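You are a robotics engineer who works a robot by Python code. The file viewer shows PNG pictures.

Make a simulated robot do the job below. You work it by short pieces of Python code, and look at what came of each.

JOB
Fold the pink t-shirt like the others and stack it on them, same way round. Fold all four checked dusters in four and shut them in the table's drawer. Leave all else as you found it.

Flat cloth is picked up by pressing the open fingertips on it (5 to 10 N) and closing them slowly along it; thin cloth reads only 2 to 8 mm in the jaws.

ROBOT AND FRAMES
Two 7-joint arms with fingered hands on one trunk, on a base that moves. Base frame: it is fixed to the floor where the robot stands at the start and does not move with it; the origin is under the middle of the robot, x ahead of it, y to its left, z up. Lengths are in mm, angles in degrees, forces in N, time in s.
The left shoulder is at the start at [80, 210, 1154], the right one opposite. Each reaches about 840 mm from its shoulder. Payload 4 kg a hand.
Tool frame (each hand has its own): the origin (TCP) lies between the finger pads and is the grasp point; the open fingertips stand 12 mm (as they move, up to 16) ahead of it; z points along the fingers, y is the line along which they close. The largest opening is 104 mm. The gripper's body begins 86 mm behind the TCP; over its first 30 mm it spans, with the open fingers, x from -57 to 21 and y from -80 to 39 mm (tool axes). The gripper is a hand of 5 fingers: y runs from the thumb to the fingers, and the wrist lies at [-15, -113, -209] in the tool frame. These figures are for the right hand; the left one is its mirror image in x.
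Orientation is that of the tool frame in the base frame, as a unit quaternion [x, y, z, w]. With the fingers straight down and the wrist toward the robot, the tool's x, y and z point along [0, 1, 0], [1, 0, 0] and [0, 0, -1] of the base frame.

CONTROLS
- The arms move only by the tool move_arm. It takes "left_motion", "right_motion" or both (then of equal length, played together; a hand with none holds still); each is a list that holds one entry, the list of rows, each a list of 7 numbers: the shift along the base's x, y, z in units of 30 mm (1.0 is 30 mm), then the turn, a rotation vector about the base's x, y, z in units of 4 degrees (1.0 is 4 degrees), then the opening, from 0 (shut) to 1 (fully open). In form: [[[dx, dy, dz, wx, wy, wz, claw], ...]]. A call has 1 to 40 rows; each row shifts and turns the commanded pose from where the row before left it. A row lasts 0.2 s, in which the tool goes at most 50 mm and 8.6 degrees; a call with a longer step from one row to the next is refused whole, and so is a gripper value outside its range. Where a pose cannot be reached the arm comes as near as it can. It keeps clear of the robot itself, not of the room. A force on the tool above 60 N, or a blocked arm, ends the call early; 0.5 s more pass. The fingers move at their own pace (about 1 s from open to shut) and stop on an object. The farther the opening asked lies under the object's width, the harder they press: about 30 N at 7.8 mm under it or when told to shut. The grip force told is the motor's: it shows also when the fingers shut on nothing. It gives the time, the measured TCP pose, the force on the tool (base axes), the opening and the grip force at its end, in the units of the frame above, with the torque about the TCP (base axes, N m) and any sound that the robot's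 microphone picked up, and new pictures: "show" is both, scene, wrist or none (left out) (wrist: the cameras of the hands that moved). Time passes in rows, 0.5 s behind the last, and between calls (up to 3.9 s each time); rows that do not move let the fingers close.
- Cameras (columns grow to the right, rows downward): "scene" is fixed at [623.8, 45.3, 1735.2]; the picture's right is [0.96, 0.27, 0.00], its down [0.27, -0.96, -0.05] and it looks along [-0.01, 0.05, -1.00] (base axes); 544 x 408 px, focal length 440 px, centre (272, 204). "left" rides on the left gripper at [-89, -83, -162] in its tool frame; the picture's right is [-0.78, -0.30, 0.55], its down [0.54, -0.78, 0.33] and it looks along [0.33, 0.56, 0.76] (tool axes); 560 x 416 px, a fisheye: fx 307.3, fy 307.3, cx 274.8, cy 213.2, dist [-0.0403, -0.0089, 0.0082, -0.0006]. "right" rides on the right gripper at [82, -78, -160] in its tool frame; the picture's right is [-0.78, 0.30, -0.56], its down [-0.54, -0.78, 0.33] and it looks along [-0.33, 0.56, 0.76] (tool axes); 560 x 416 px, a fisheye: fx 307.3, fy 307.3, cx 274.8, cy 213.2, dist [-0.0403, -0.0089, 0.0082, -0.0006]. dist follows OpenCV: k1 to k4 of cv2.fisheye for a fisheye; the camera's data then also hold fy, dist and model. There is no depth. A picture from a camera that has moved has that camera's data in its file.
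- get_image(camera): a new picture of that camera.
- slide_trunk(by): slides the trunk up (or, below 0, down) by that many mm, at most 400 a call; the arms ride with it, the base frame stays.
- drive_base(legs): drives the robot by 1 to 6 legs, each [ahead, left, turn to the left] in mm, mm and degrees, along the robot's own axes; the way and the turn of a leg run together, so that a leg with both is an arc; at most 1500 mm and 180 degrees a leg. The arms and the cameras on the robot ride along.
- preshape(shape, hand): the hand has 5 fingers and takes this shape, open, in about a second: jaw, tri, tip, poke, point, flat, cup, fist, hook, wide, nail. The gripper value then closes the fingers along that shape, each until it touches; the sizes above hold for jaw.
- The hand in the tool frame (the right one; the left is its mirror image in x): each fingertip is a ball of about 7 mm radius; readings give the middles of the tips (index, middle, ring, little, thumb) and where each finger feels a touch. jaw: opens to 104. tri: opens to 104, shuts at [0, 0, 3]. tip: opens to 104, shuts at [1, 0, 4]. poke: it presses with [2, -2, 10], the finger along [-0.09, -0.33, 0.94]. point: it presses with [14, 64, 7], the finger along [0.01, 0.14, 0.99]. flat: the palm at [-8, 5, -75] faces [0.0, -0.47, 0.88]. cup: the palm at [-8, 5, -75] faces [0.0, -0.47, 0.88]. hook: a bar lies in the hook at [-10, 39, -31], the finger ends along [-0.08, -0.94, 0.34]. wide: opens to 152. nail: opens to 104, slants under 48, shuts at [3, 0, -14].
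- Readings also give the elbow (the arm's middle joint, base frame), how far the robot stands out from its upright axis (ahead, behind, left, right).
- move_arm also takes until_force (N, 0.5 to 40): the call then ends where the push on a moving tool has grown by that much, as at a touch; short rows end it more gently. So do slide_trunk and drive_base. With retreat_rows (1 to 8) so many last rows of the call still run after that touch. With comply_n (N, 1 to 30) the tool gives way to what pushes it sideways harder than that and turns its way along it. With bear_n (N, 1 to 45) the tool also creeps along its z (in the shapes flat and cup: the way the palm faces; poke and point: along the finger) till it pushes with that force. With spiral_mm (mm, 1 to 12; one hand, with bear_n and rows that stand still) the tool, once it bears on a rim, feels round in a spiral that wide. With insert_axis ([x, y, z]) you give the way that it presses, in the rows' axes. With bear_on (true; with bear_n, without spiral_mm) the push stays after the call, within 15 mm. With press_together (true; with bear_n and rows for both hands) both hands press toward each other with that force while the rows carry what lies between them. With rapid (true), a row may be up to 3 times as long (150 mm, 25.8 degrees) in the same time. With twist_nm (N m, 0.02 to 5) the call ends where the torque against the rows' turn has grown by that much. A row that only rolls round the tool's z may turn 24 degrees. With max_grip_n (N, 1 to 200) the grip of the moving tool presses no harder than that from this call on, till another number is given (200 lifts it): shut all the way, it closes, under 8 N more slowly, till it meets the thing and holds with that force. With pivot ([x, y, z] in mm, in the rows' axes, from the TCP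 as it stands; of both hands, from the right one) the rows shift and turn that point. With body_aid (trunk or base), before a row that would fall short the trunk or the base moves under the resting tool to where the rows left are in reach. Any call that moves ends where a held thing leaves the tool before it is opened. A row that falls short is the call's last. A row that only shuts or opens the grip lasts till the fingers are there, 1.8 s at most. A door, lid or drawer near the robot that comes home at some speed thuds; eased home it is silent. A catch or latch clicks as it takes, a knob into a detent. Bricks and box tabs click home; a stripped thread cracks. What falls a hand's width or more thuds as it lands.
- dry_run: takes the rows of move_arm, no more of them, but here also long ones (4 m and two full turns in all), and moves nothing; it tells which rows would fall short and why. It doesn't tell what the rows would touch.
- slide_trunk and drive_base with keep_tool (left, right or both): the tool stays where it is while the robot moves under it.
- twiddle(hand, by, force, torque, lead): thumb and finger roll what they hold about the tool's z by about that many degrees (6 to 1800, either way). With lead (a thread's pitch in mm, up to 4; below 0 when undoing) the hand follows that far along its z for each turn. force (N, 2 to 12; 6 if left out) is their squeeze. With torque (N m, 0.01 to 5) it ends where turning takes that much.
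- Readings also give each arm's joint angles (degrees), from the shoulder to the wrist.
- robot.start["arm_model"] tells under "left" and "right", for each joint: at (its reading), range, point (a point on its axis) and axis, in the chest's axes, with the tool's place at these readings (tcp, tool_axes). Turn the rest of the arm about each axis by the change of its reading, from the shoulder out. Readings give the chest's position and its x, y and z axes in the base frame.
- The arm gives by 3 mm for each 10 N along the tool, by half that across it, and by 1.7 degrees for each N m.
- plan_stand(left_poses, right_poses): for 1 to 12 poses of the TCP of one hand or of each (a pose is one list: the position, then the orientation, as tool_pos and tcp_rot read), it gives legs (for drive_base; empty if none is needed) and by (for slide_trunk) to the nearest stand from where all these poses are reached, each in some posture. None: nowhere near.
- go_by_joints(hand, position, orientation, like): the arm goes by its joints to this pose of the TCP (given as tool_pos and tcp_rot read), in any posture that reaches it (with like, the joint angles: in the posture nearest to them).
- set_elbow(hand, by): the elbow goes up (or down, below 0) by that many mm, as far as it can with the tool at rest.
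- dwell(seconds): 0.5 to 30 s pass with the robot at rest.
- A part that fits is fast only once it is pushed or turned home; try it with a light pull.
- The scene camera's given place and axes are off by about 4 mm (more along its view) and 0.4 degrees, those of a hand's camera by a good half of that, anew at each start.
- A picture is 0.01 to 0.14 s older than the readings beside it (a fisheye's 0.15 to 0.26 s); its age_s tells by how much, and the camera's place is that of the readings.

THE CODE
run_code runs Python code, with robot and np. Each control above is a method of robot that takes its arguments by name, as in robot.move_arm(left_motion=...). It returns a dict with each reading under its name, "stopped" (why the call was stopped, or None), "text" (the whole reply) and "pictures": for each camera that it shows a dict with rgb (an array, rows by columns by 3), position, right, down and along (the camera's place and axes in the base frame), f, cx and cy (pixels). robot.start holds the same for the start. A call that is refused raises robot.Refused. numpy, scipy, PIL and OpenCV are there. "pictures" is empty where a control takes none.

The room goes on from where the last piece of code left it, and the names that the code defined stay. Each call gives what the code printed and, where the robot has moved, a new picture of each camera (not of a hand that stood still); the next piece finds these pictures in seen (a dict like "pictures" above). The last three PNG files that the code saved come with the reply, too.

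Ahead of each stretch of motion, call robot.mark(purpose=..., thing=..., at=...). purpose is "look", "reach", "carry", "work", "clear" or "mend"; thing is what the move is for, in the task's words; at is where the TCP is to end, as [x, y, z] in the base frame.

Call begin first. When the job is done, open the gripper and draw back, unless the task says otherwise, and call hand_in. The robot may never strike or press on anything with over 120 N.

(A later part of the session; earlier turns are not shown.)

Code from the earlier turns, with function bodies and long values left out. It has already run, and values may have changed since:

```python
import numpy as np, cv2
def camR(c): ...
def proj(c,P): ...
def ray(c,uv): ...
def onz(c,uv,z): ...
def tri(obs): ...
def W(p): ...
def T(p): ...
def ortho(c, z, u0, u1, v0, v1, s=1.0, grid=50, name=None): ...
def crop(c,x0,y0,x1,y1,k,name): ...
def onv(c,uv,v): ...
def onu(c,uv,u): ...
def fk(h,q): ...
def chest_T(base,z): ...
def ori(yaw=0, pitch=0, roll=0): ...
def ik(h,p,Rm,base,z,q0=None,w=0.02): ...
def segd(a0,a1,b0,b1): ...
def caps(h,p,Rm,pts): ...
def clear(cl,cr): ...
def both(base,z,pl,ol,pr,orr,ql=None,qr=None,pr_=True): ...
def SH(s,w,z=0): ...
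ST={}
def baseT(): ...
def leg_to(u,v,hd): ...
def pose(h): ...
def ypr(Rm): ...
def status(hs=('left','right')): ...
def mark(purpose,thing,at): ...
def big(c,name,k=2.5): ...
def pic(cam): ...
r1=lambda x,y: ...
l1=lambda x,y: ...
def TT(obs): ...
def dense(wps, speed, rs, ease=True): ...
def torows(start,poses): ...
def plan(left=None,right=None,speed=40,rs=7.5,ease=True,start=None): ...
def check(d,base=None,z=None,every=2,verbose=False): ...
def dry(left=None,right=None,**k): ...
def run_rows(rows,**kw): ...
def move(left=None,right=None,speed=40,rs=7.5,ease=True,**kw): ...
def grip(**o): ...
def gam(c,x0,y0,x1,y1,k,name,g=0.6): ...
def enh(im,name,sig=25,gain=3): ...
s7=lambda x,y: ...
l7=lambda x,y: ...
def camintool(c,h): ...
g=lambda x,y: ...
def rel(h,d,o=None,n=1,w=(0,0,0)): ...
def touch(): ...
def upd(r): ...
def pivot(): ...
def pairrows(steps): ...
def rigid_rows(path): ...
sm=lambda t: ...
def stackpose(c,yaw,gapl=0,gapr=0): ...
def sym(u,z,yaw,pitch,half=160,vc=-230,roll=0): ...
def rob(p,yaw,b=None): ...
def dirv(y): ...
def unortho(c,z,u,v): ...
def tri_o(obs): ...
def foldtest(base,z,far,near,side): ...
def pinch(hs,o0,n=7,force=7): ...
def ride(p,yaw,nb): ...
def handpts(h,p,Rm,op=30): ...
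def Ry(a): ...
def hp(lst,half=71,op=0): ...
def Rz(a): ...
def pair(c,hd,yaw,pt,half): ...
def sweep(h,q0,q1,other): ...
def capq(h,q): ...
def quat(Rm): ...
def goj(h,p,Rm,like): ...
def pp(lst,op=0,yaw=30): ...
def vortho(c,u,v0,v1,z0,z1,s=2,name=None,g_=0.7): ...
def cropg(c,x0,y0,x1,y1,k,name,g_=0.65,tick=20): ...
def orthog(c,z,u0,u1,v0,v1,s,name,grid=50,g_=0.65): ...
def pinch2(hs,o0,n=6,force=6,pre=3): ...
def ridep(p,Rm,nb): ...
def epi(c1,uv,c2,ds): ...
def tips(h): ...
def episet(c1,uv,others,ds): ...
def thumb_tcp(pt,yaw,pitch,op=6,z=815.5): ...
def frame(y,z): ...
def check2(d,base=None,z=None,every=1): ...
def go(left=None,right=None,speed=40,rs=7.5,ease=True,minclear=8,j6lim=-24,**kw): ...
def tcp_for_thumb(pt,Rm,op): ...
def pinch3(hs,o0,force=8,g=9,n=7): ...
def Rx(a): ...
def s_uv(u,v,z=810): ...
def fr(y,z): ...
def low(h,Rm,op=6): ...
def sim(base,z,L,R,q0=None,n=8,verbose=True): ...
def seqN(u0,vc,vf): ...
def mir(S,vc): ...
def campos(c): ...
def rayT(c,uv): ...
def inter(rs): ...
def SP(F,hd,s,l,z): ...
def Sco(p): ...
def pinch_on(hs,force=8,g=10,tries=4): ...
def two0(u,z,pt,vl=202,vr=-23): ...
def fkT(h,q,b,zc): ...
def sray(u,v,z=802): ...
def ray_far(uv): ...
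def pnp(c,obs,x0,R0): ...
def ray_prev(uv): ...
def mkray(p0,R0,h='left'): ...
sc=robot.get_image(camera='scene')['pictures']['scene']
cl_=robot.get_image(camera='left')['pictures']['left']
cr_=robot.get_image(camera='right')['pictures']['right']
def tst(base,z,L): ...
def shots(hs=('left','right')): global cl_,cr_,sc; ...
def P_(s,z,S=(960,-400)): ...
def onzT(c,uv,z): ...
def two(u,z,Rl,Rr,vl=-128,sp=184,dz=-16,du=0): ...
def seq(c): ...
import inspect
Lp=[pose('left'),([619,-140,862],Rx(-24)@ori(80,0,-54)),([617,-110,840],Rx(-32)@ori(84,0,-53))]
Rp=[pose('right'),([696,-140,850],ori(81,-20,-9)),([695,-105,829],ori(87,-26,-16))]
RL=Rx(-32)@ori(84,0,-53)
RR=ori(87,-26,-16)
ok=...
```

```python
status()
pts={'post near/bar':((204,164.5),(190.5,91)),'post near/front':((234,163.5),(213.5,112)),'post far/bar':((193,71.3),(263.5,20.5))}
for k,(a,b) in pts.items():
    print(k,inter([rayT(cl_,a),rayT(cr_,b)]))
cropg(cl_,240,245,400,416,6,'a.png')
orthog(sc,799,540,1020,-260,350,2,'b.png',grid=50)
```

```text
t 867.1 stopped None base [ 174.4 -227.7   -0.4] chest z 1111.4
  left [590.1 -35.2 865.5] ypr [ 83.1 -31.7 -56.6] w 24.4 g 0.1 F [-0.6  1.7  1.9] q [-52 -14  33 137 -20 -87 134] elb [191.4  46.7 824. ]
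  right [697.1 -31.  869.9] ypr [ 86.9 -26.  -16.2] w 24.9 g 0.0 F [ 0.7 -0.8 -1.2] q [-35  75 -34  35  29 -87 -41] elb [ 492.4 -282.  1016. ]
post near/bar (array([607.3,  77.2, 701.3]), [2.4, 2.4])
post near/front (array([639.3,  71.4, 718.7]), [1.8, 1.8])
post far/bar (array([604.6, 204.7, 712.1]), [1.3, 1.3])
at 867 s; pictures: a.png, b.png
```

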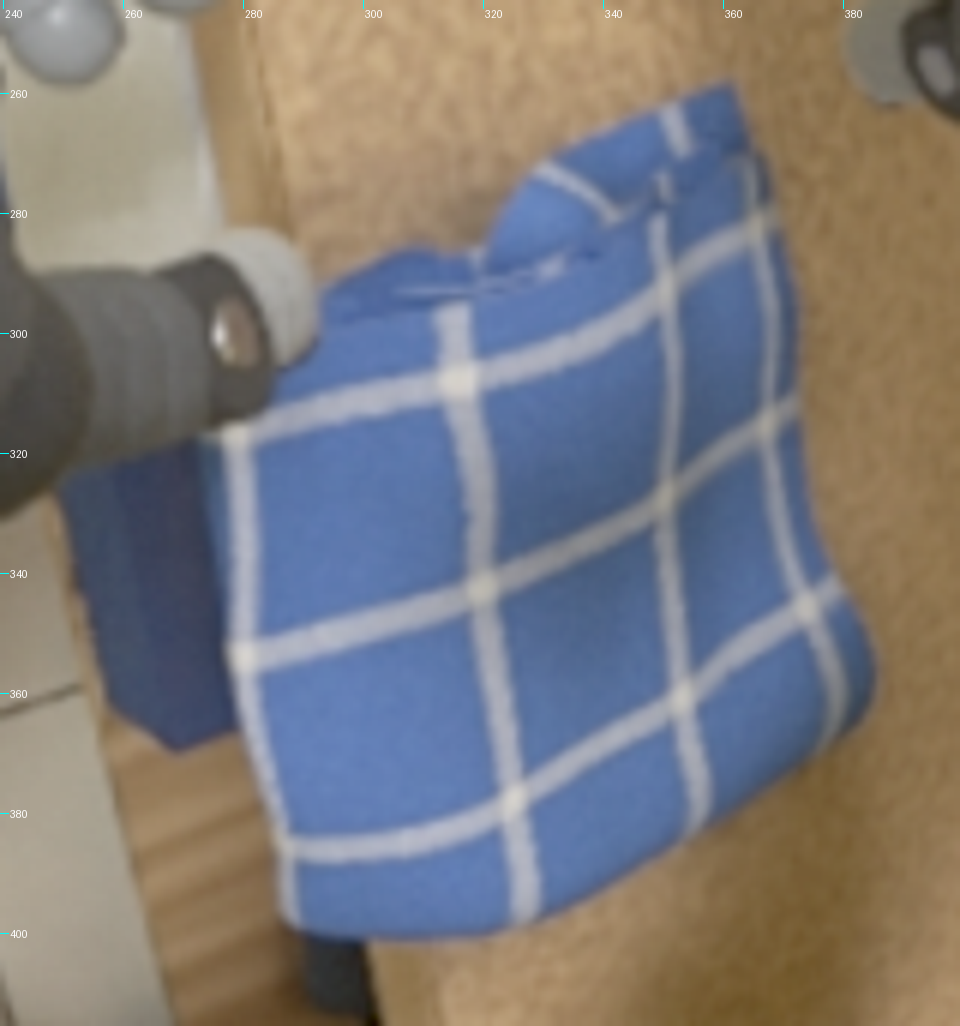

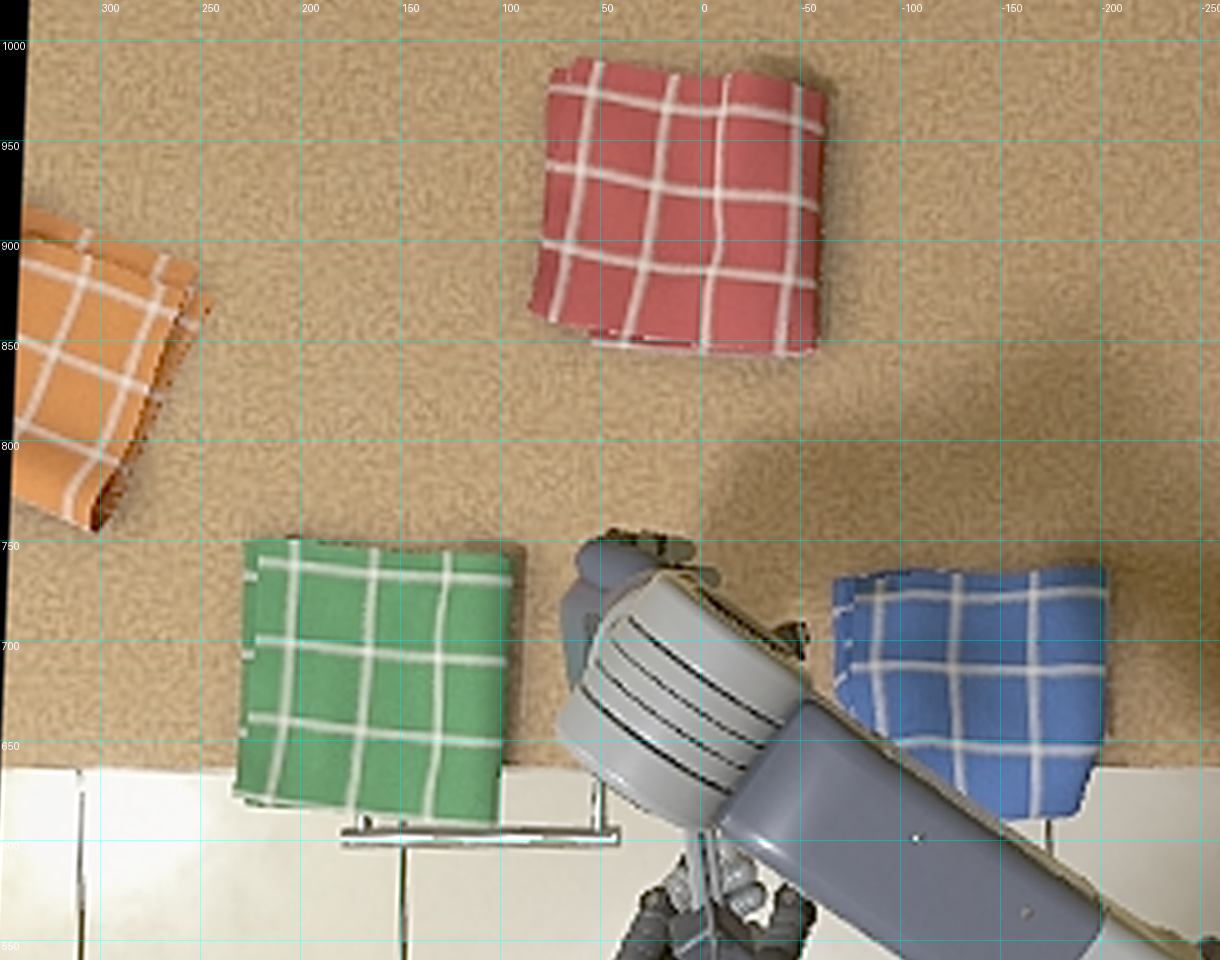

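```python
Rr=[(102.6,255.4),(142,285.6),(188.4,308),(215,317.6),(74.6,291),(117,322),(159,340.2),(189.6,349),(57.6,327),(93.6,358),(135.4,373.2),(170,381.4)]
Ll=[(279.5,317.5),(316.2,308.7),(351.2,293),(366.7,282.5),(280.5,354.7),(320.5,343),(351.2,327.8),(368,315.8),(287.8,386.2),(325.5,378.7),(353.8,361.2),(374.3,345.8)]
for a,b in zip(Ll,Rr): print(inter([rayT(cl_,a),rayT(cr_,b)]))
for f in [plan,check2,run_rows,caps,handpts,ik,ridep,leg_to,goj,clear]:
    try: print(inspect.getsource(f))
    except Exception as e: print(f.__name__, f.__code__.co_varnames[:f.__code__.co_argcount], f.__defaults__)
am=robot.start['arm_model']
print({h:[j['range'] for j in am[h]['joints']] if 'joints' in am[h] else am[h] for h in ('left','right')})
```

```text
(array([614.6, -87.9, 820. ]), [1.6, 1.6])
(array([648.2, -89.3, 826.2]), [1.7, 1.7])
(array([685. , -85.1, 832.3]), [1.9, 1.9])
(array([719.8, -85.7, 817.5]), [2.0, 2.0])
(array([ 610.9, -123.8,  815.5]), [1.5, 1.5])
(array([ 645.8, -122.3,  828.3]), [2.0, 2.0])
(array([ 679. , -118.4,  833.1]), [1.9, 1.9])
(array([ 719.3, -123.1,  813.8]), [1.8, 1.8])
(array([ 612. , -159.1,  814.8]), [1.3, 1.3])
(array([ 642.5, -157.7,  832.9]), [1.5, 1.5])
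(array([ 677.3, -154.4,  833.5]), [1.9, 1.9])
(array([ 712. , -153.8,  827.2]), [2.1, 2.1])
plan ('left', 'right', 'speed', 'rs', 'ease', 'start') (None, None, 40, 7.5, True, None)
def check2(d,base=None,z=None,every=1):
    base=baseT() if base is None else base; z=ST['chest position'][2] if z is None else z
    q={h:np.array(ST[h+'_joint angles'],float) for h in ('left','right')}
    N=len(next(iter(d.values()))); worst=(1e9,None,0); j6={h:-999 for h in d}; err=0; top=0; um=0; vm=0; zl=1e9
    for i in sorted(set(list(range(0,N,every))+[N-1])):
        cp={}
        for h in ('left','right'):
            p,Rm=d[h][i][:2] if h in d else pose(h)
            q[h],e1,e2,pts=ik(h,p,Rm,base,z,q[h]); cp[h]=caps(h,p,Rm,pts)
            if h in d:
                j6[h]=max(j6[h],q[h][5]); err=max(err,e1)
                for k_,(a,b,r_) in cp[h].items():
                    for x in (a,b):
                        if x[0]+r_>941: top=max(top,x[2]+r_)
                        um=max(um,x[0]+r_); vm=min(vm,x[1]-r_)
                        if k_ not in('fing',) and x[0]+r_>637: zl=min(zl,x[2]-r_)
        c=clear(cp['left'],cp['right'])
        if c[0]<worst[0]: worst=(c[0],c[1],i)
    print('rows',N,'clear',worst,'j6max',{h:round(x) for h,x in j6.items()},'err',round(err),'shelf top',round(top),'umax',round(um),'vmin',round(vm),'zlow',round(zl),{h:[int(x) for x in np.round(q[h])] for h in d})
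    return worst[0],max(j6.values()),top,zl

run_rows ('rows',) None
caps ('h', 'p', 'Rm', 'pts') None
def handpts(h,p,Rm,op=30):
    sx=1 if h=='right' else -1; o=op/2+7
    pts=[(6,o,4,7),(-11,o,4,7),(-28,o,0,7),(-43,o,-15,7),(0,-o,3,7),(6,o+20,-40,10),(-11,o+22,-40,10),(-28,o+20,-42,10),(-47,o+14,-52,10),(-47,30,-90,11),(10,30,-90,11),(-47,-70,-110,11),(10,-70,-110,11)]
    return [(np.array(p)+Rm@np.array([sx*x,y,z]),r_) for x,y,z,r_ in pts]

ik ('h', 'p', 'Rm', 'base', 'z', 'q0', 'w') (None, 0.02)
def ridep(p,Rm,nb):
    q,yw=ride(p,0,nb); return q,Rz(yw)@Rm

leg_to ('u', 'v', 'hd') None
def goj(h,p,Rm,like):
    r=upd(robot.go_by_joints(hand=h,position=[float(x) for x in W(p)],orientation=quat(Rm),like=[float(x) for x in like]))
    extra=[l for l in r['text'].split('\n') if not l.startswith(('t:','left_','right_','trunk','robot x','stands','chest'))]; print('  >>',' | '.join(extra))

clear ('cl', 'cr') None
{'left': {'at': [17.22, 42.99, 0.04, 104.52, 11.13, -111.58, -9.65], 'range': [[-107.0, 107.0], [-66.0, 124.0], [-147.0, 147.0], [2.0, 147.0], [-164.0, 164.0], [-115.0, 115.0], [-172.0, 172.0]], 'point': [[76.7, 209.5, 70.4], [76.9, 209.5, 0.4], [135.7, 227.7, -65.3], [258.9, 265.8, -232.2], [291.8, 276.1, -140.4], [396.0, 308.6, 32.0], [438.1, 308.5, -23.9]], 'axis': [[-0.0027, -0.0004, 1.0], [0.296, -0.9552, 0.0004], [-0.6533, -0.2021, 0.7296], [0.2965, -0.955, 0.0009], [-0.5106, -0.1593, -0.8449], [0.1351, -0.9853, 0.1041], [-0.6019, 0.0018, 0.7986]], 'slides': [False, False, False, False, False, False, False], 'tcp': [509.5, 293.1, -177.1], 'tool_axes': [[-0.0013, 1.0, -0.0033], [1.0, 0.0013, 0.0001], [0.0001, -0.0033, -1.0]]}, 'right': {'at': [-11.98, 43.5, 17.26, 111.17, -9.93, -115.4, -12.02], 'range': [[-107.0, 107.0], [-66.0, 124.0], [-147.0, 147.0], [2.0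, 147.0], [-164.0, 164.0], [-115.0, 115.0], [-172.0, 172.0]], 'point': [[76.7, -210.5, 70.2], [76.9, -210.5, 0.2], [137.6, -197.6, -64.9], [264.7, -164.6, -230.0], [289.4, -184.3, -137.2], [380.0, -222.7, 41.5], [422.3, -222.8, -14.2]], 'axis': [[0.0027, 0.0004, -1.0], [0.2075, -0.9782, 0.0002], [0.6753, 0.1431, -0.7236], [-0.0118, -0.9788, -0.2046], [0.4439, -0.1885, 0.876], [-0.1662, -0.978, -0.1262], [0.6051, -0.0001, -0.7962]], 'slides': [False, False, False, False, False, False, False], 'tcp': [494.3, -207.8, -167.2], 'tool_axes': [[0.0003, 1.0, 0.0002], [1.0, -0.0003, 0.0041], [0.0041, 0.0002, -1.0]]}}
at 867 s; pictures: none, as the robot has not moved
```

```python
def simbase(b0,b1,z,keep,n=6):
    # hands in keep stay put, others ride
    q={h:np.array(ST[h+'_joint angles'],float) for h in ('left','right')}
    P={}
    for t in np.linspace(0,1,n+1):
        b=np.array(b0)*(1-t)+np.array(b1)*t; cp={}
        for h in q:
            p,Rm=pose(h)
            if h not in keep:
                dR=Rz(b[2]-b0[2]); p=dR@(p-np.array([b0[0],b0[1],0]))+np.array([b[0],b[1],0]); Rm=dR@Rm
            q[h],e1,e2,pts=ik(h,p,Rm,tuple(b),z,q[h]); cp[h]=caps(h,p,Rm,pts); P[h]=(p,Rm)
        print(np.round(b),clear(cp['left'],cp['right']),round(e1),[[int(x) for x in np.round(q[h])] for h in q])
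    return q,P
for B in [(110,0,0),(150,0,0)]:
  q,P=simbase(baseT(),B,1111,['right'],3)
  for pit in (30,40):
    print(B,pit)
    Rh=ori(0,pit,0)
    L=[P['left'],([530,150,810],ori(20,20,-15)),([560,130,745],Rh),([604,130,710],Rh),([450,130,710],Rh),([350,130,710],Rh),([280,130,710],Rh)]
    Rb=ori(0,35,0)
    R=[P['right'],([640,-100,890],ori(40,5,-5)),([570,-165,850],Rb)]+[([570,-165,850],Rb)]*4
    sim(B,1111,L,R,q0=q)
```

```text
[ 174. -228.   -0.] (27, ('cam', 'cam')) 0 [[-52, -14, 34, 137, -18, -87, 133], [-36, 76, -34, 32, 29, -85, -42]]
[ 153. -152.   -0.] (77, ('fing', 'hand')) 0 [[-52, -14, 34, 137, -18, -87, 133], [-25, 69, -33, 48, 30, -92, -46]]
[131. -76.  -0.] (127, ('fing', 'hand')) 0 [[-52, -14, 34, 137, -18, -87, 133], [-14, 64, -33, 57, 31, -96, -52]]
[110.   0.   0.] (192, ('fing', 'hand')) 0 [[-52, -14, 34, 137, -18, -87, 133], [-5, 62, -31, 61, 32, -99, -60]]
(110, 0, 0) 30
0 clr 192 ('fing', 'hand') err [0, 0] top 0 um 742 [[-52, -14, 34, 137, -18, -87, 133], [-5, 62, -31, 61, 32, -99, -60]]
1 clr 146 ('cam', 'cam') err [0, 0] top 0 um 738 [[-76, -26, 43, 128, -25, -67, 67], [7, 37, -15, 101, 26, -95, -21]]
2 clr 110 ('cam', 'cam') err [0, 0] top 0 um 682 [[-82, -29, 39, 112, -42, -50, 71], [11, -16, -17, 127, -11, -40, 6]]
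3 clr 113 ('cam', 'cam') err [0, 0] top 0 um 632 [[-86, -21, 50, 100, -42, -40, 68], [11, -16, -17, 127, -11, -40, 6]]
4 clr 132 ('cam', 'cam') err [0, 0] top 0 um 613 [[-75, -41, 10, 115, -65, -62, 97], [11, -16, -17, 127, -11, -40, 6]]
5 clr 171 ('cam', 'cam') err [0, 0] top 0 um 598 [[-73, -47, -14, 115, -80, -79, 107], [11, -16, -17, 127, -11, -40, 6]]
6 clr 163 ('cam', 'up') err [0, 0] top 0 um 598 [[-70, -47, -30, 111, -88, -91, 112], [11, -16, -17, 127, -11, -40, 6]]
(110, 0, 0) 40
0 clr 192 ('fing', 'hand') err [0, 0] top 0 um 742 [[-52, -14, 34, 137, -18, -87, 133], [-5, 62, -31, 61, 32, -99, -60]]
1 clr 146 ('cam', 'cam') err [0, 0] top 0 um 738 [[-76, -26, 43, 128, -25, -67, 67], [7, 37, -15, 101, 26, -95, -21]]
2 clr 127 ('cam', 'cam') err [0, 0] top 0 um 682 [[-80, -31, 32, 107, -65, -48, 91], [11, -16, -17, 127, -11, -40, 6]]
3 clr 130 ('cam', 'cam') err [0, 0] top 0 um 632 [[-84, -24, 42, 95, -68, -39, 94], [11, -16, -17, 127, -11, -40, 6]]
4 clr 152 ('cam', 'cam') err [0, 0] top 0 um 613 [[-77, -41, 5, 107, -81, -68, 110], [11, -16, -17, 127, -11, -40, 6]]
5 clr 178 ('cam', 'fore') err [0, 0] top 0 um 598 [[-74, -44, -17, 107, -90, -86, 115], [11, -16, -17, 127, -11, -40, 6]]
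6 clr 165 ('cam', 'up') err [0, 0] top 0 um 598 [[-70, -43, -32, 102, -96, -98, 117], [11, -16, -17, 127, -11, -40, 6]]
[ 174. -228.   -0.] (27, ('cam', 'cam')) 0 [[-52, -14, 34, 137, -18, -87, 133], [-36, 76, -34, 32, 29, -85, -42]]
[ 166. -152.   -0.] (66, ('fing', 'hand')) 0 [[-52, -14, 34, 137, -18, -87, 133], [-24, 67, -34, 52, 30, -94, -44]]
[158. -76.  -0.] (107, ('fing', 'hand')) 0 [[-52, -14, 34, 137, -18, -87, 133], [-14, 61, -33, 65, 30, -100, -49]]
[150.   0.   0.] (167, ('fing', 'hand')) 0 [[-52, -14, 34, 137, -18, -87, 133], [-3, 57, -32, 73, 31, -104, -56]]
(150, 0, 0) 30
0 clr 167 ('fing', 'hand') err [0, 0] top 0 um 742 [[-52, -14, 34, 137, -18, -87, 133], [-3, 57, -32, 73, 31, -104, -56]]
1 clr 144 ('cam', 'cam') err [0, 0] top 0 um 738 [[-78, -36, 33, 133, -32, -72, 80], [7, 32, -15, 110, 25, -99, -19]]
2 clr 110 ('cam', 'cam') err [0, 0] top 0 um 682 [[-85, -37, 31, 116, -48, -58, 82], [14, -28, -19, 133, -10, -34, 1]]
3 clr 113 ('cam', 'cam') err [0, 0] top 0 um 632 [[-89, -31, 41, 105, -47, -49, 82], [14, -28, -19, 133, -10, -34, 1]]
4 clr 132 ('cam', 'cam') err [0, 0] top 0 um 613 [[-81, -44, 2, 116, -69, -73, 103], [14, -28, -19, 133, -10, -34, 1]]
5 clr 166 ('cam', 'fore') err [0, 0] top 0 um 598 [[-78, -45, -22, 114, -81, -91, 111], [14, -28, -19, 133, -10, -34, 1]]
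6 clr 151 ('cam', 'up') err [0, 0] top 0 um 598 [[-73, -43, -39, 108, -88, -102, 114], [14, -28, -19, 133, -10, -34, 1]]
(150, 0, 0) 40
0 clr 167 ('fing', 'hand') err [0, 0] top 0 um 742 [[-52, -14, 34, 137, -18, -87, 133], [-3, 57, -32, 73, 31, -104, -56]]
1 clr 144 ('cam', 'cam') err [0, 0] top 0 um 738 [[-78, -36, 33, 133, -32, -72, 80], [7, 32, -15, 110, 25, -99, -19]]
2 clr 127 ('cam', 'cam') err [0, 0] top 0 um 682 [[-85, -38, 24, 111, -68, -59, 99], [14, -28, -19, 133, -10, -34, 1]]
3 clr 130 ('cam', 'cam') err [0, 0] top 0 um 632 [[-88, -32, 34, 100, -68, -51, 101], [14, -28, -19, 133, -10, -34, 1]]
4 clr 152 ('cam', 'cam') err [0, 0] top 0 um 613 [[-82, -42, -2, 108, -82, -79, 113], [14, -28, -19, 133, -10, -34, 1]]
5 clr 173 ('cam', 'fore') err [0, 0] top 0 um 598 [[-78, -42, -25, 105, -90, -97, 116], [14, -28, -19, 133, -10, -34, 1]]
6 clr 154 ('cam', 'up') err [0, 0] top 0 um 598 [[-72, -39, -41, 98, -94, -109, 118], [14, -28, -19, 133, -10, -34, 1]]
at 867 s; pictures: none, as the robot has not moved
```

```python
mark('reach','drawer handle',[604,135,710])
r=upd(robot.drive_base(legs=[leg_to(110,10,0)],keep_tool='right'))
print(r['stopped']); status(); shots(['left'])
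```

```text
None
t 872.8 stopped None base [103.5   9.3   0.6] chest z 1112.7
  left [520.3 203.5 865.6] ypr [ 83.8 -31.6 -56.6] w 24.4 g 0.1 F [0.1 2.  2. ] q [-52 -14  33 137 -19 -87 134] elb [119.3 283.1 826. ]
  right [695.4 -32.2 869.5] ypr [ 87.1 -26.  -16.1] w 24.9 g 0.1 F [-1.  -1.8 -0.1] q [  -2   61  -32   64   33 -100  -60] elb [ 442.1 -199.7  952.9]
at 873 s; pictures: scene, left, s.png, l.png
```

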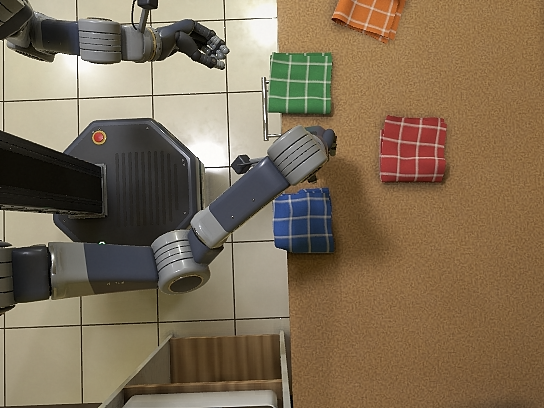

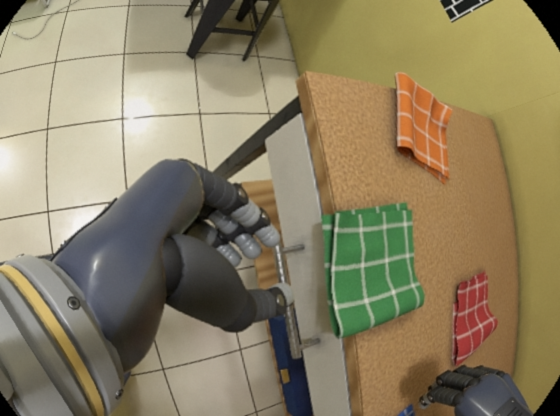

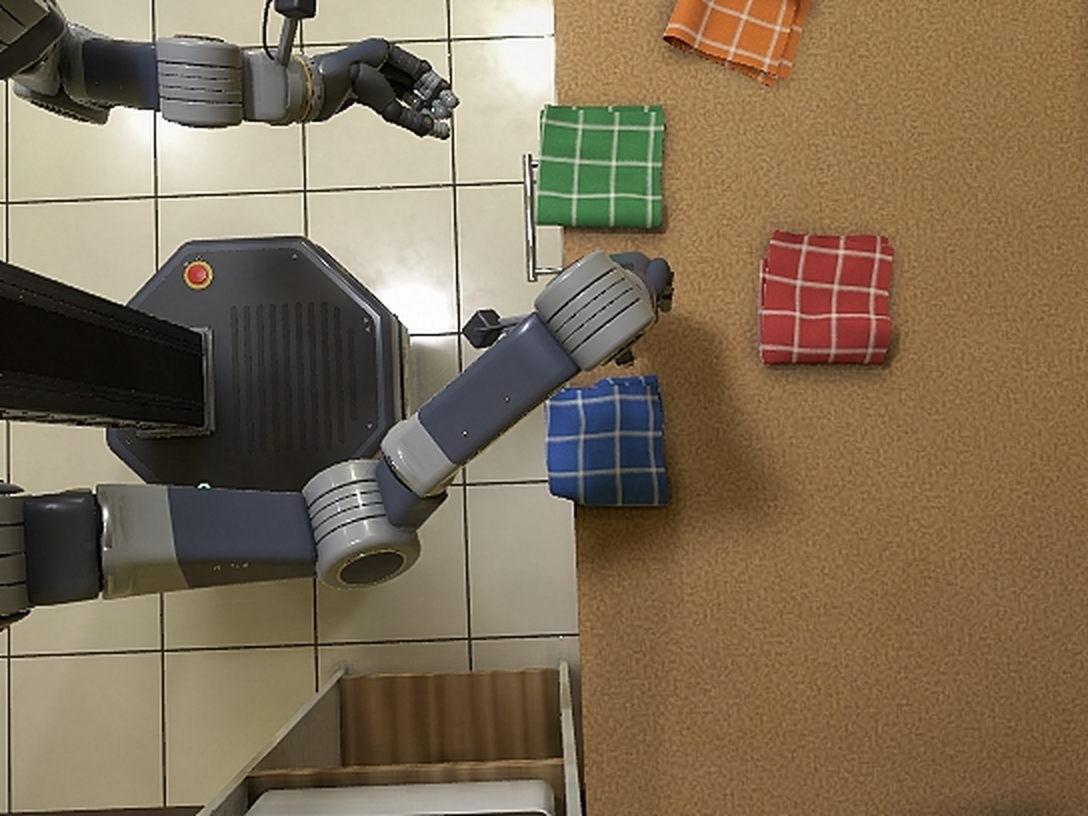

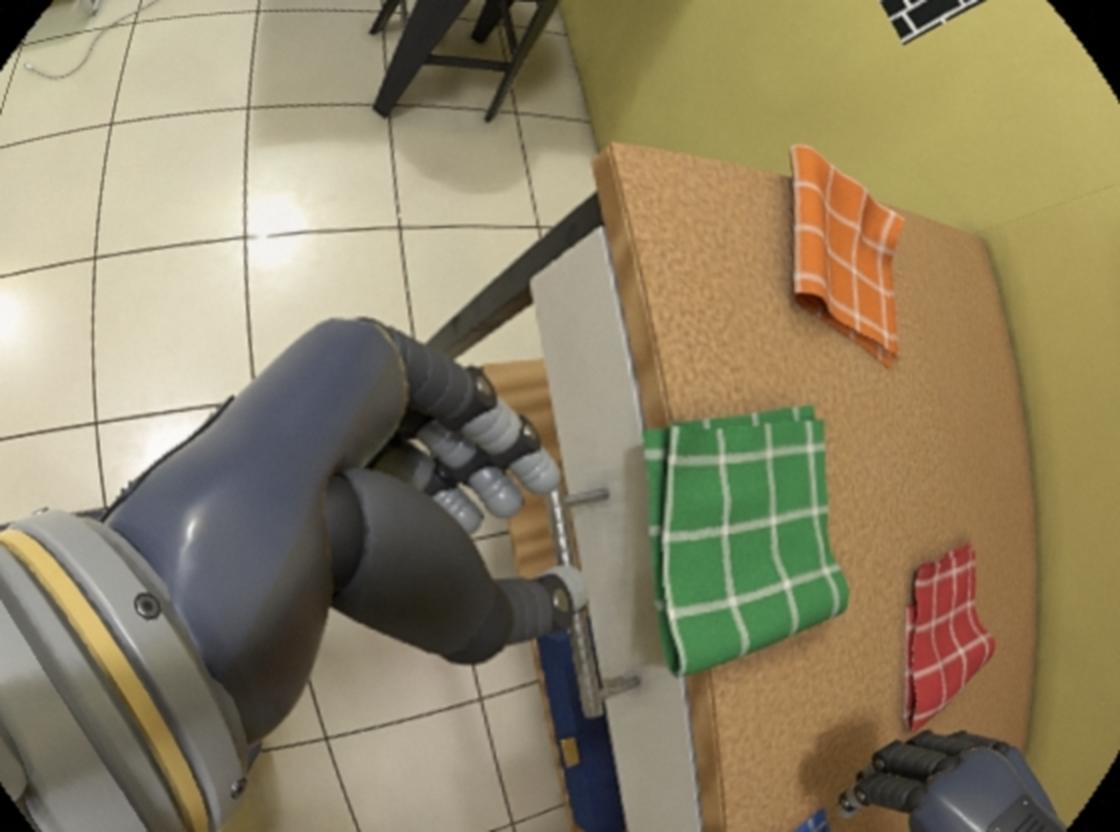

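```python
cropg(cl_,255,230,345,370,7,'a.png')
cropg(sc,250,65,300,150,11,'b.png')
print('bar near', inter([rayT(cl_,(295.5,345.5)),rayT(sc,(266.3,135.6))]))
print('bar far', inter([rayT(cl_,(278.5,251.5)),rayT(sc,(264.3,81.5))]))
for z in (705,710,715): print(z,onzT(cl_,(318.5,340.5),z),onzT(cl_,(303,246.5),z),onzT(cl_,(295.5,345.5),z))
B=baseT(); z=ST['chest position'][2]
for q0 in ([10,-10,0,110,0,-40,0],[30,0,-20,110,20,-40,0]):
  for pit in (25,35):
    Rh=ori(0,pit,0)
    L=[([570,125,750],Rh),([604,125,710],Rh),([450,125,710],Rh),([350,125,710],Rh),([280,125,710],Rh)]
    R=[([570,-165,850],ori(0,35,0))]*5
    print(q0,pit); sim(B,z,L,R,q0={'left':np.array(q0,float),'right':np.array([11,-16,-17,127,-11,-40,6.])})
```

```text
bar near (array([606.3,  71.4, 713. ]), [4.8, 4.8])
bar far (array([604.5, 198.3, 718.7]), [3.1, 3.1])
705 [651.1  64.8 705. ] [650.8 199.3 705. ] [614.5  70.5 705. ]
710 [648.   67.2 710. ] [647.7 199.7 710. ] [611.9  72.8 710. ]
715 [644.8  69.5 715. ] [644.6 200.  715. ] [609.3  75.  715. ]
[10, -10, 0, 110, 0, -40, 0] 25
0 clr 97 ('cam', 'cam') err [0, 0] top 0 um 599 [[3, -12, -21, 110, -27, -41, 26], [11, -16, -14, 126, -7, -39, 3]]
1 clr 100 ('cam', 'cam') err [0, 0] top 0 um 633 [[4, -7, -21, 99, -28, -35, 30], [11, -16, -14, 126, -7, -39, 3]]
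2 clr 120 ('cam', 'cam') err [0, 0] top 0 um 613 [[9, -42, -22, 116, -48, -18, 38], [11, -16, -14, 126, -7, -39, 3]]
3 clr 155 ('cam', 'cam') err [0, 0] top 0 um 598 [[-7, -60, -20, 118, -105, -23, 98], [11, -16, -14, 126, -7, -39, 3]]
4 clr 150 ('cam', 'up') err [0, 0] top 0 um 598 [[-23, -66, -27, 115, -113, -44, 112], [11, -16, -14, 126, -7, -39, 3]]
[10, -10, 0, 110, 0, -40, 0] 35
0 clr 111 ('cam', 'cam') err [0, 0] top 0 um 598 [[33, -24, -39, 107, -27, -17, 13], [11, -16, -14, 126, -7, -39, 3]]
1 clr 114 ('cam', 'cam') err [0, 0] top 0 um 632 [[44, -19, -48, 95, -31, -12, 18], [11, -16, -14, 126, -7, -39, 3]]
2 clr 138 ('cam', 'cam') err [0, 0] top 0 um 613 [[25, -49, -22, 110, -32, 8, 12], [11, -16, -14, 126, -7, -39, 3]]
3 clr 163 ('cam', 'fore') err [0, 0] top 0 um 598 [[15, -66, -15, 110, -11, 25, -6], [11, -16, -14, 126, -7, -39, 3]]
4 clr 149 ('cam', 'up') err [0, 0] top 0 um 598 [[-19, -66, -25, 107, 45, 50, -49], [11, -16, -14, 126, -7, -39, 3]]
[30, 0, -20, 110, 20, -40, 0] 25
0 clr 97 ('cam', 'cam') err [0, 0] top 0 um 599 [[28, -16, -40, 110, -24, -38, 16], [11, -16, -14, 126, -7, -39, 3]]
1 clr 100 ('cam', 'cam') err [0, 0] top 0 um 633 [[30, -9, -43, 99, -26, -33, 23], [11, -16, -14, 126, -7, -39, 3]]
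2 clr 120 ('cam', 'cam') err [0, 0] top 0 um 613 [[20, -45, -25, 116, -30, -13, 13], [11, -16, -14, 126, -7, -39, 3]]
3 clr 155 ('cam', 'cam') err [0, 0] top 0 um 598 [[13, -66, -18, 118, 19, 9, -36], [11, -16, -14, 126, -7, -39, 3]]
4 clr 150 ('cam', 'up') err [0, 0] top 0 um 598 [[-23, -66, -26, 115, 67, 44, -68], [11, -16, -14, 126, -7, -39, 3]]
[30, 0, -20, 110, 20, -40, 0] 35
0 clr 111 ('cam', 'cam') err [0, 0] top 0 um 598 [[43, -29, -44, 107, -11, -15, -9], [11, -16, -14, 126, -7, -39, 3]]
1 clr 114 ('cam', 'cam') err [0, 0] top 0 um 632 [[53, -22, -52, 95, -12, -10, -6], [11, -16, -14, 126, -7, -39, 3]]
2 clr 138 ('cam', 'cam') err [0, 0] top 0 um 613 [[21, -48, -22, 110, -9, 7, -8], [11, -16, -14, 126, -7, -39, 3]]
3 clr 163 ('cam', 'fore') err [0, 0] top 0 um 598 [[14, -66, -15, 110, -9, 25, -8], [11, -16, -14, 126, -7, -39, 3]]
4 clr 149 ('cam', 'up') err [0, 0] top 0 um 598 [[-19, -66, -25, 107, 45, 50, -49], [11, -16, -14, 126, -7, -39, 3]]
at 873 s; pictures: a.png, b.png
```

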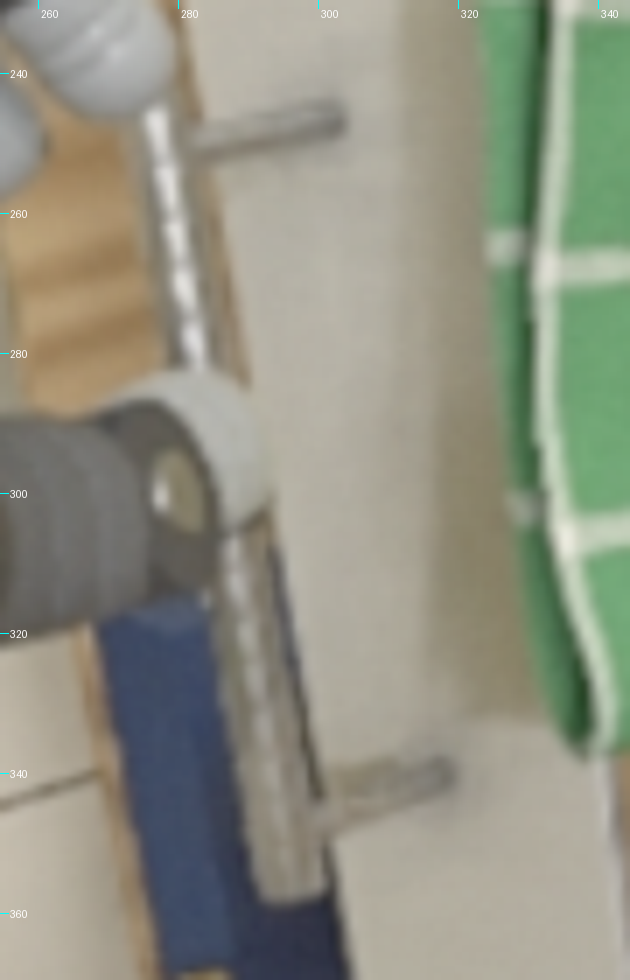

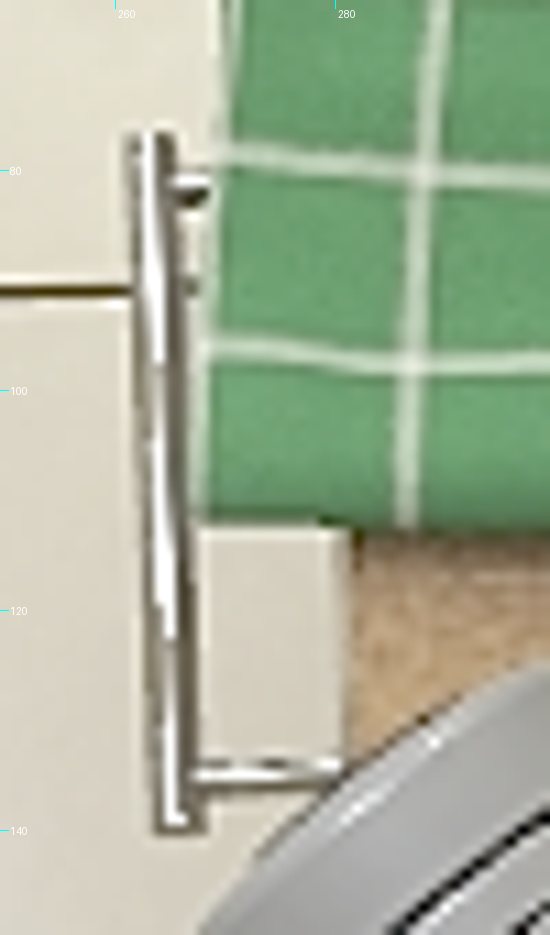

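```python
Rh=ori(0,40,0); Rb=ori(0,35,0)
mark('reach','drawer handle',[607,125,710])
ok=go(left=[([525,165,820],ori(25,15,-18),28),([550,130,775],ori(3,37,-2),28),([574,125,749],Rh,28)],
      right=[([645,-95,895],ori(45,2,-6),32),([595,-145,885],ori(12,26,-1),40),([570,-165,865],Rb,44)],speed=36,rs=7.5)
status(); shots()
```

```text
rows 20 clear (131, ('cam', 'cam'), 19) j6max {'left': -44, 'right': -43} err 0 shelf top 0 umax 741 vmin -293 zlow 879 {'left': [-78, -24, 35, 104, -63, -44, 84], 'right': [11, -14, -15, 128, -7, -43, 3]}
  >> left joints allow a turn about the tool's z of: [60.0, -290.0] | right joints allow a turn about the tool's z of: [80.0, -310.0] | stops so far: 1
t 877.9 stopped None base [103.5   9.3   0.6] chest z 1112.9
  left [574.3 125.7 749. ] ypr [ 0.  39.9 -0.1] w 26.0 g 0.1 F [1.6 0.1 0.3] q [-78 -25  34 105 -63 -44  85] elb [141.5 355.8 849. ]
  right [ 570.1 -164.   864.9] ypr [-0.1 35.1 -0.1] w 42.6 g 0.1 F [-0.7 -1.2  0.2] q [ 10 -15 -15 129  -9 -42   4] elb [  91.3 -190.   828. ]
at 878 s; pictures: scene, right, left, s.png, l.png, r.png
```

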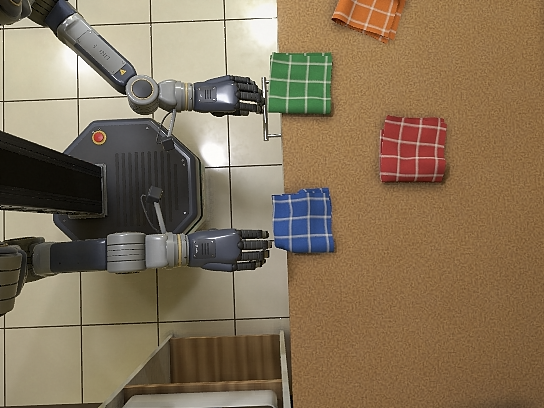

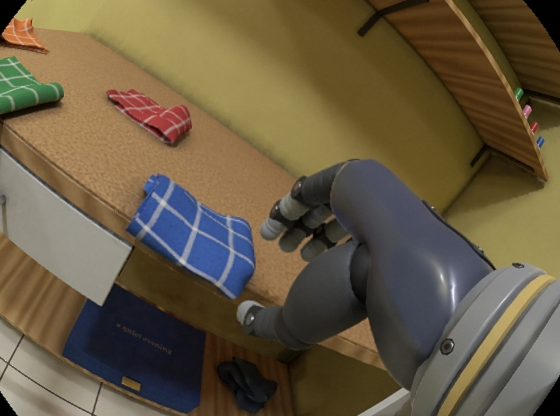

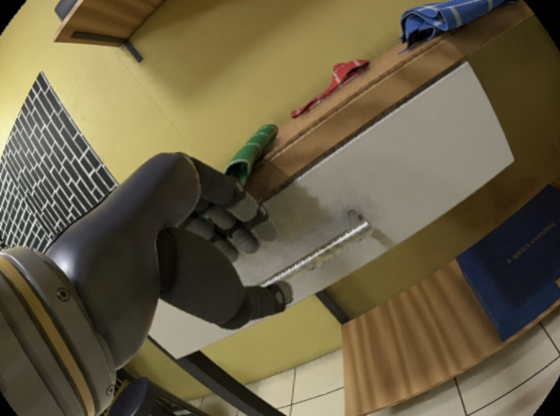

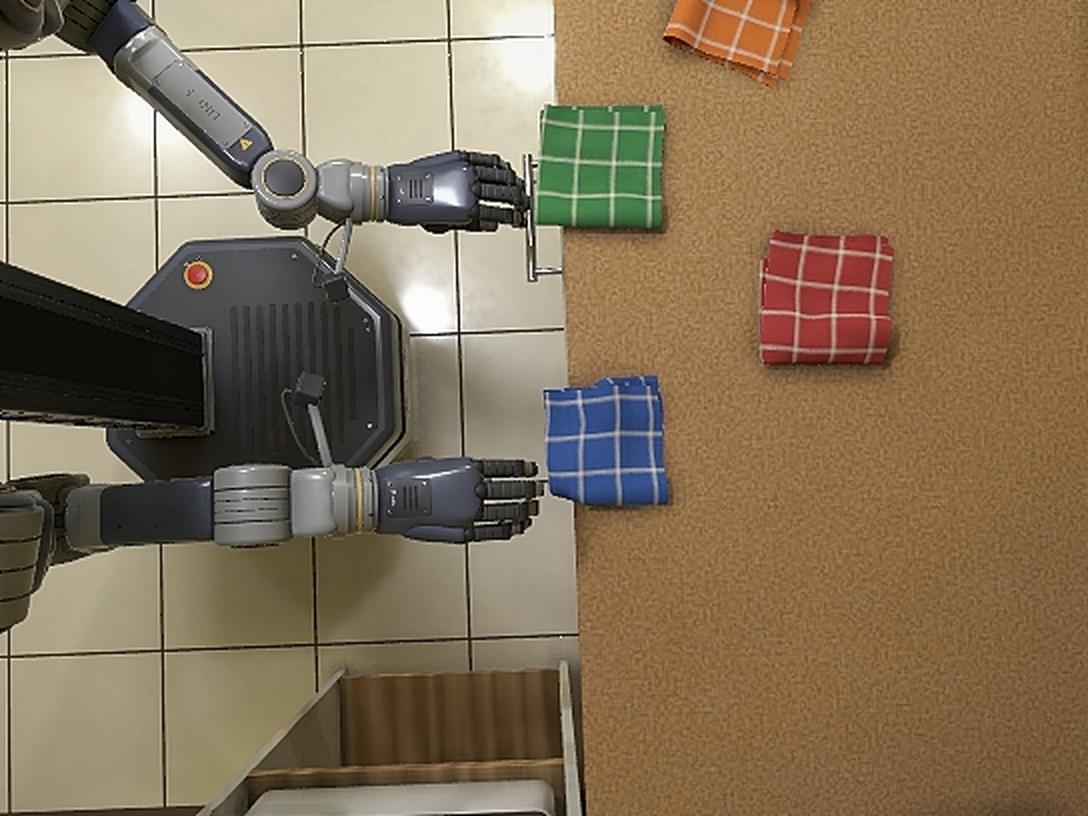

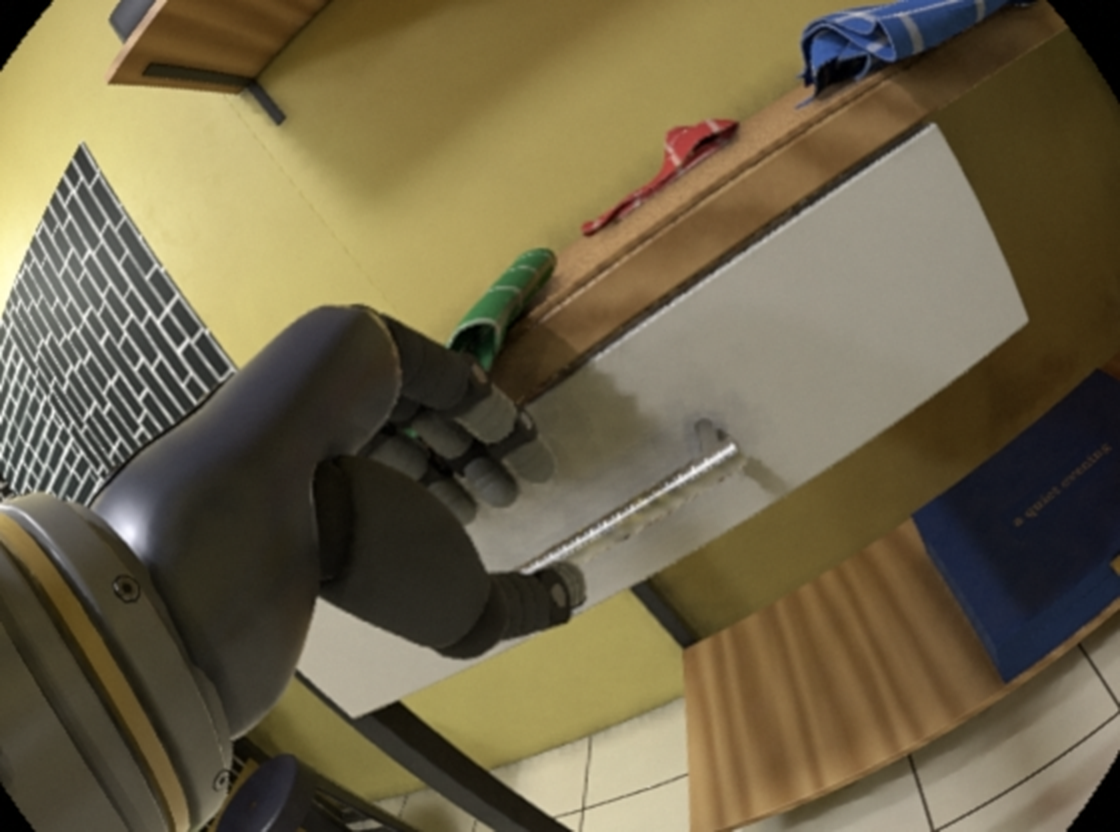

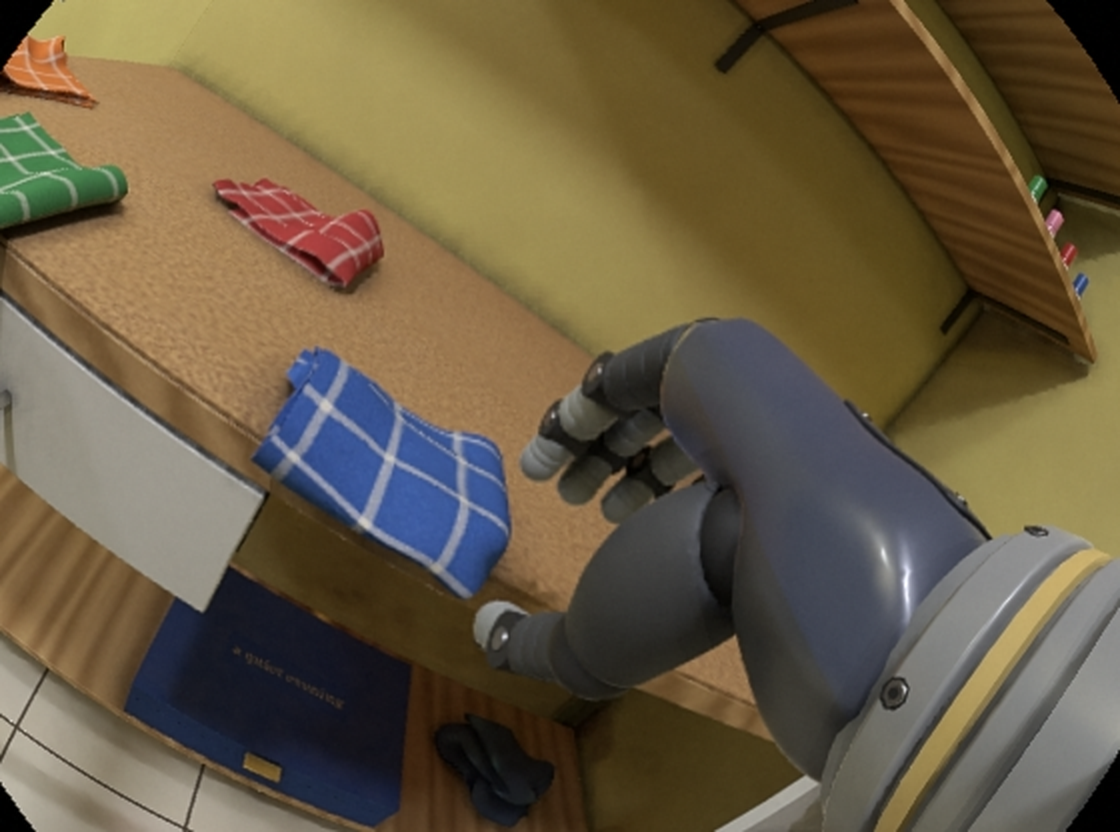

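```python
def onu(c,uv,u):
    o,d=rayT(c,uv); return np.round(o+d*(u-o[0])/d[0],1)
for uv in [(325,251.5),(280,276),(366,225)]: print(onu(cl_,uv,605))
for uv in [(466.5,61.5),(514,160),(176.5,358.5),(354,213)]: print(onu(cl_,uv,641))
print(inter([rayT(cl_,(466.5,61.5)),rayT(cr_,(132.5,246.5))]),inter([rayT(cl_,(514,160)),rayT(cr_,(101.5,305.5))]))
cropg(cl_,390,0,540,70,7,'a.png')
```

```text
[605.   99.8 717.9]
[605.  140.9 719.6]
[605.   63.6 718.5]
[641.  -84.8 767.7]
[641.  -86.1 668.5]
[641.  358.9 668. ]
[641.   70.4 716.4]
(array([641.4, -84. , 768.3]), [1.1, 1.1]) (array([638.9, -84.2, 670.5]), [0.8, 0.8])
at 878 s; pictures: a.png
```

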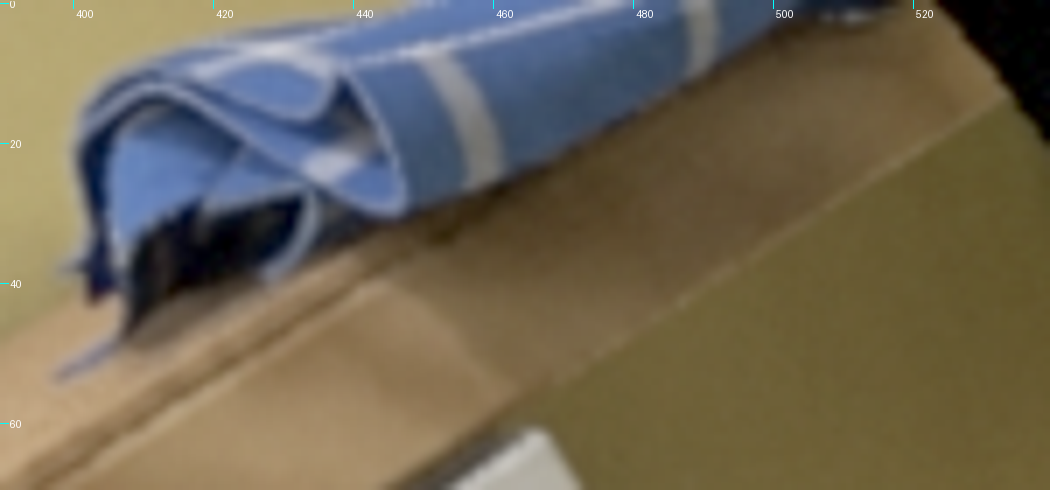

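```python
ok=go(left=[([590,125,733.5],Rh,28)],speed=22,ease=False)
if ok: ok=go(left=[([609,125,711.5],Rh,28)],speed=8,ease=False,until_force=8)
status(['left'])
if ok and ST['stopped'] is None:
    grip(left=[14,0,0,0],max_grip_n=200)
status(['left']); print(ST['left_fingertips'], {k:ST[k] for k in ST if 'touch' in k})
shots(['left'])
```

```text
rows 2 clear (135, ('cam', 'cam'), 0) j6max {'left': -40} err 0 shelf top 0 umax 618 vmin 0 zlow 1000000000 {'left': [-79, -21, 38, 99, -65, -40, 86]}
  >> left joints allow a turn about the tool's z of: [50.0, -290.0] | stops so far: 1
rows 4 clear (146, ('cam', 'cam'), 0) j6max {'left': -35} err 0 shelf top 0 umax 637 vmin 0 zlow 1000000000 {'left': [-79, -17, 43, 92, -70, -35, 88]}
  >> left joints allow a turn about the tool's z of: [50.0, -290.0] | stops so far: 1
t 880.4 stopped None base [103.5   9.3   0.6] chest z 1112.9
  left [608.6 125.1 711.3] ypr [ 0.1 40.2  0.5] w 26.7 g 0.2 F [-1.9 -0.1  1.4] q [-80 -18  42  93 -70 -37  90] elb [151.1 323.3 833. ]
  >> left joints allow a turn about the tool's z of: [50.0, -290.0] | stops so far: 1
t 883.5 stopped None base [103.5   9.3   0.6] chest z 1112.9
  left [609.5 125.8 709.4] ypr [-0.2 40.2  0.6] w 0.0 g 30.3 F [1.7 0.6 0.9] q [-80 -18  42  93 -70 -37  90] elb [151.1 323.3 833. ]
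[[-5.8, 3.4, 2.3], [9.0, -2.2, 3.5], [27.6, 3.5, -0.6], [41.6, 10.3, -13.1], [-1.5, -5.1, 1.1]] {'left_touch': [[-7.0, 7.4, -10.7], None, [27.8, 3.8, -7.3], [41.7, 6.1, -12.4], [-1.9, -4.1, -5.5]]}
at 884 s; pictures: scene, left, s.png, l.png
```

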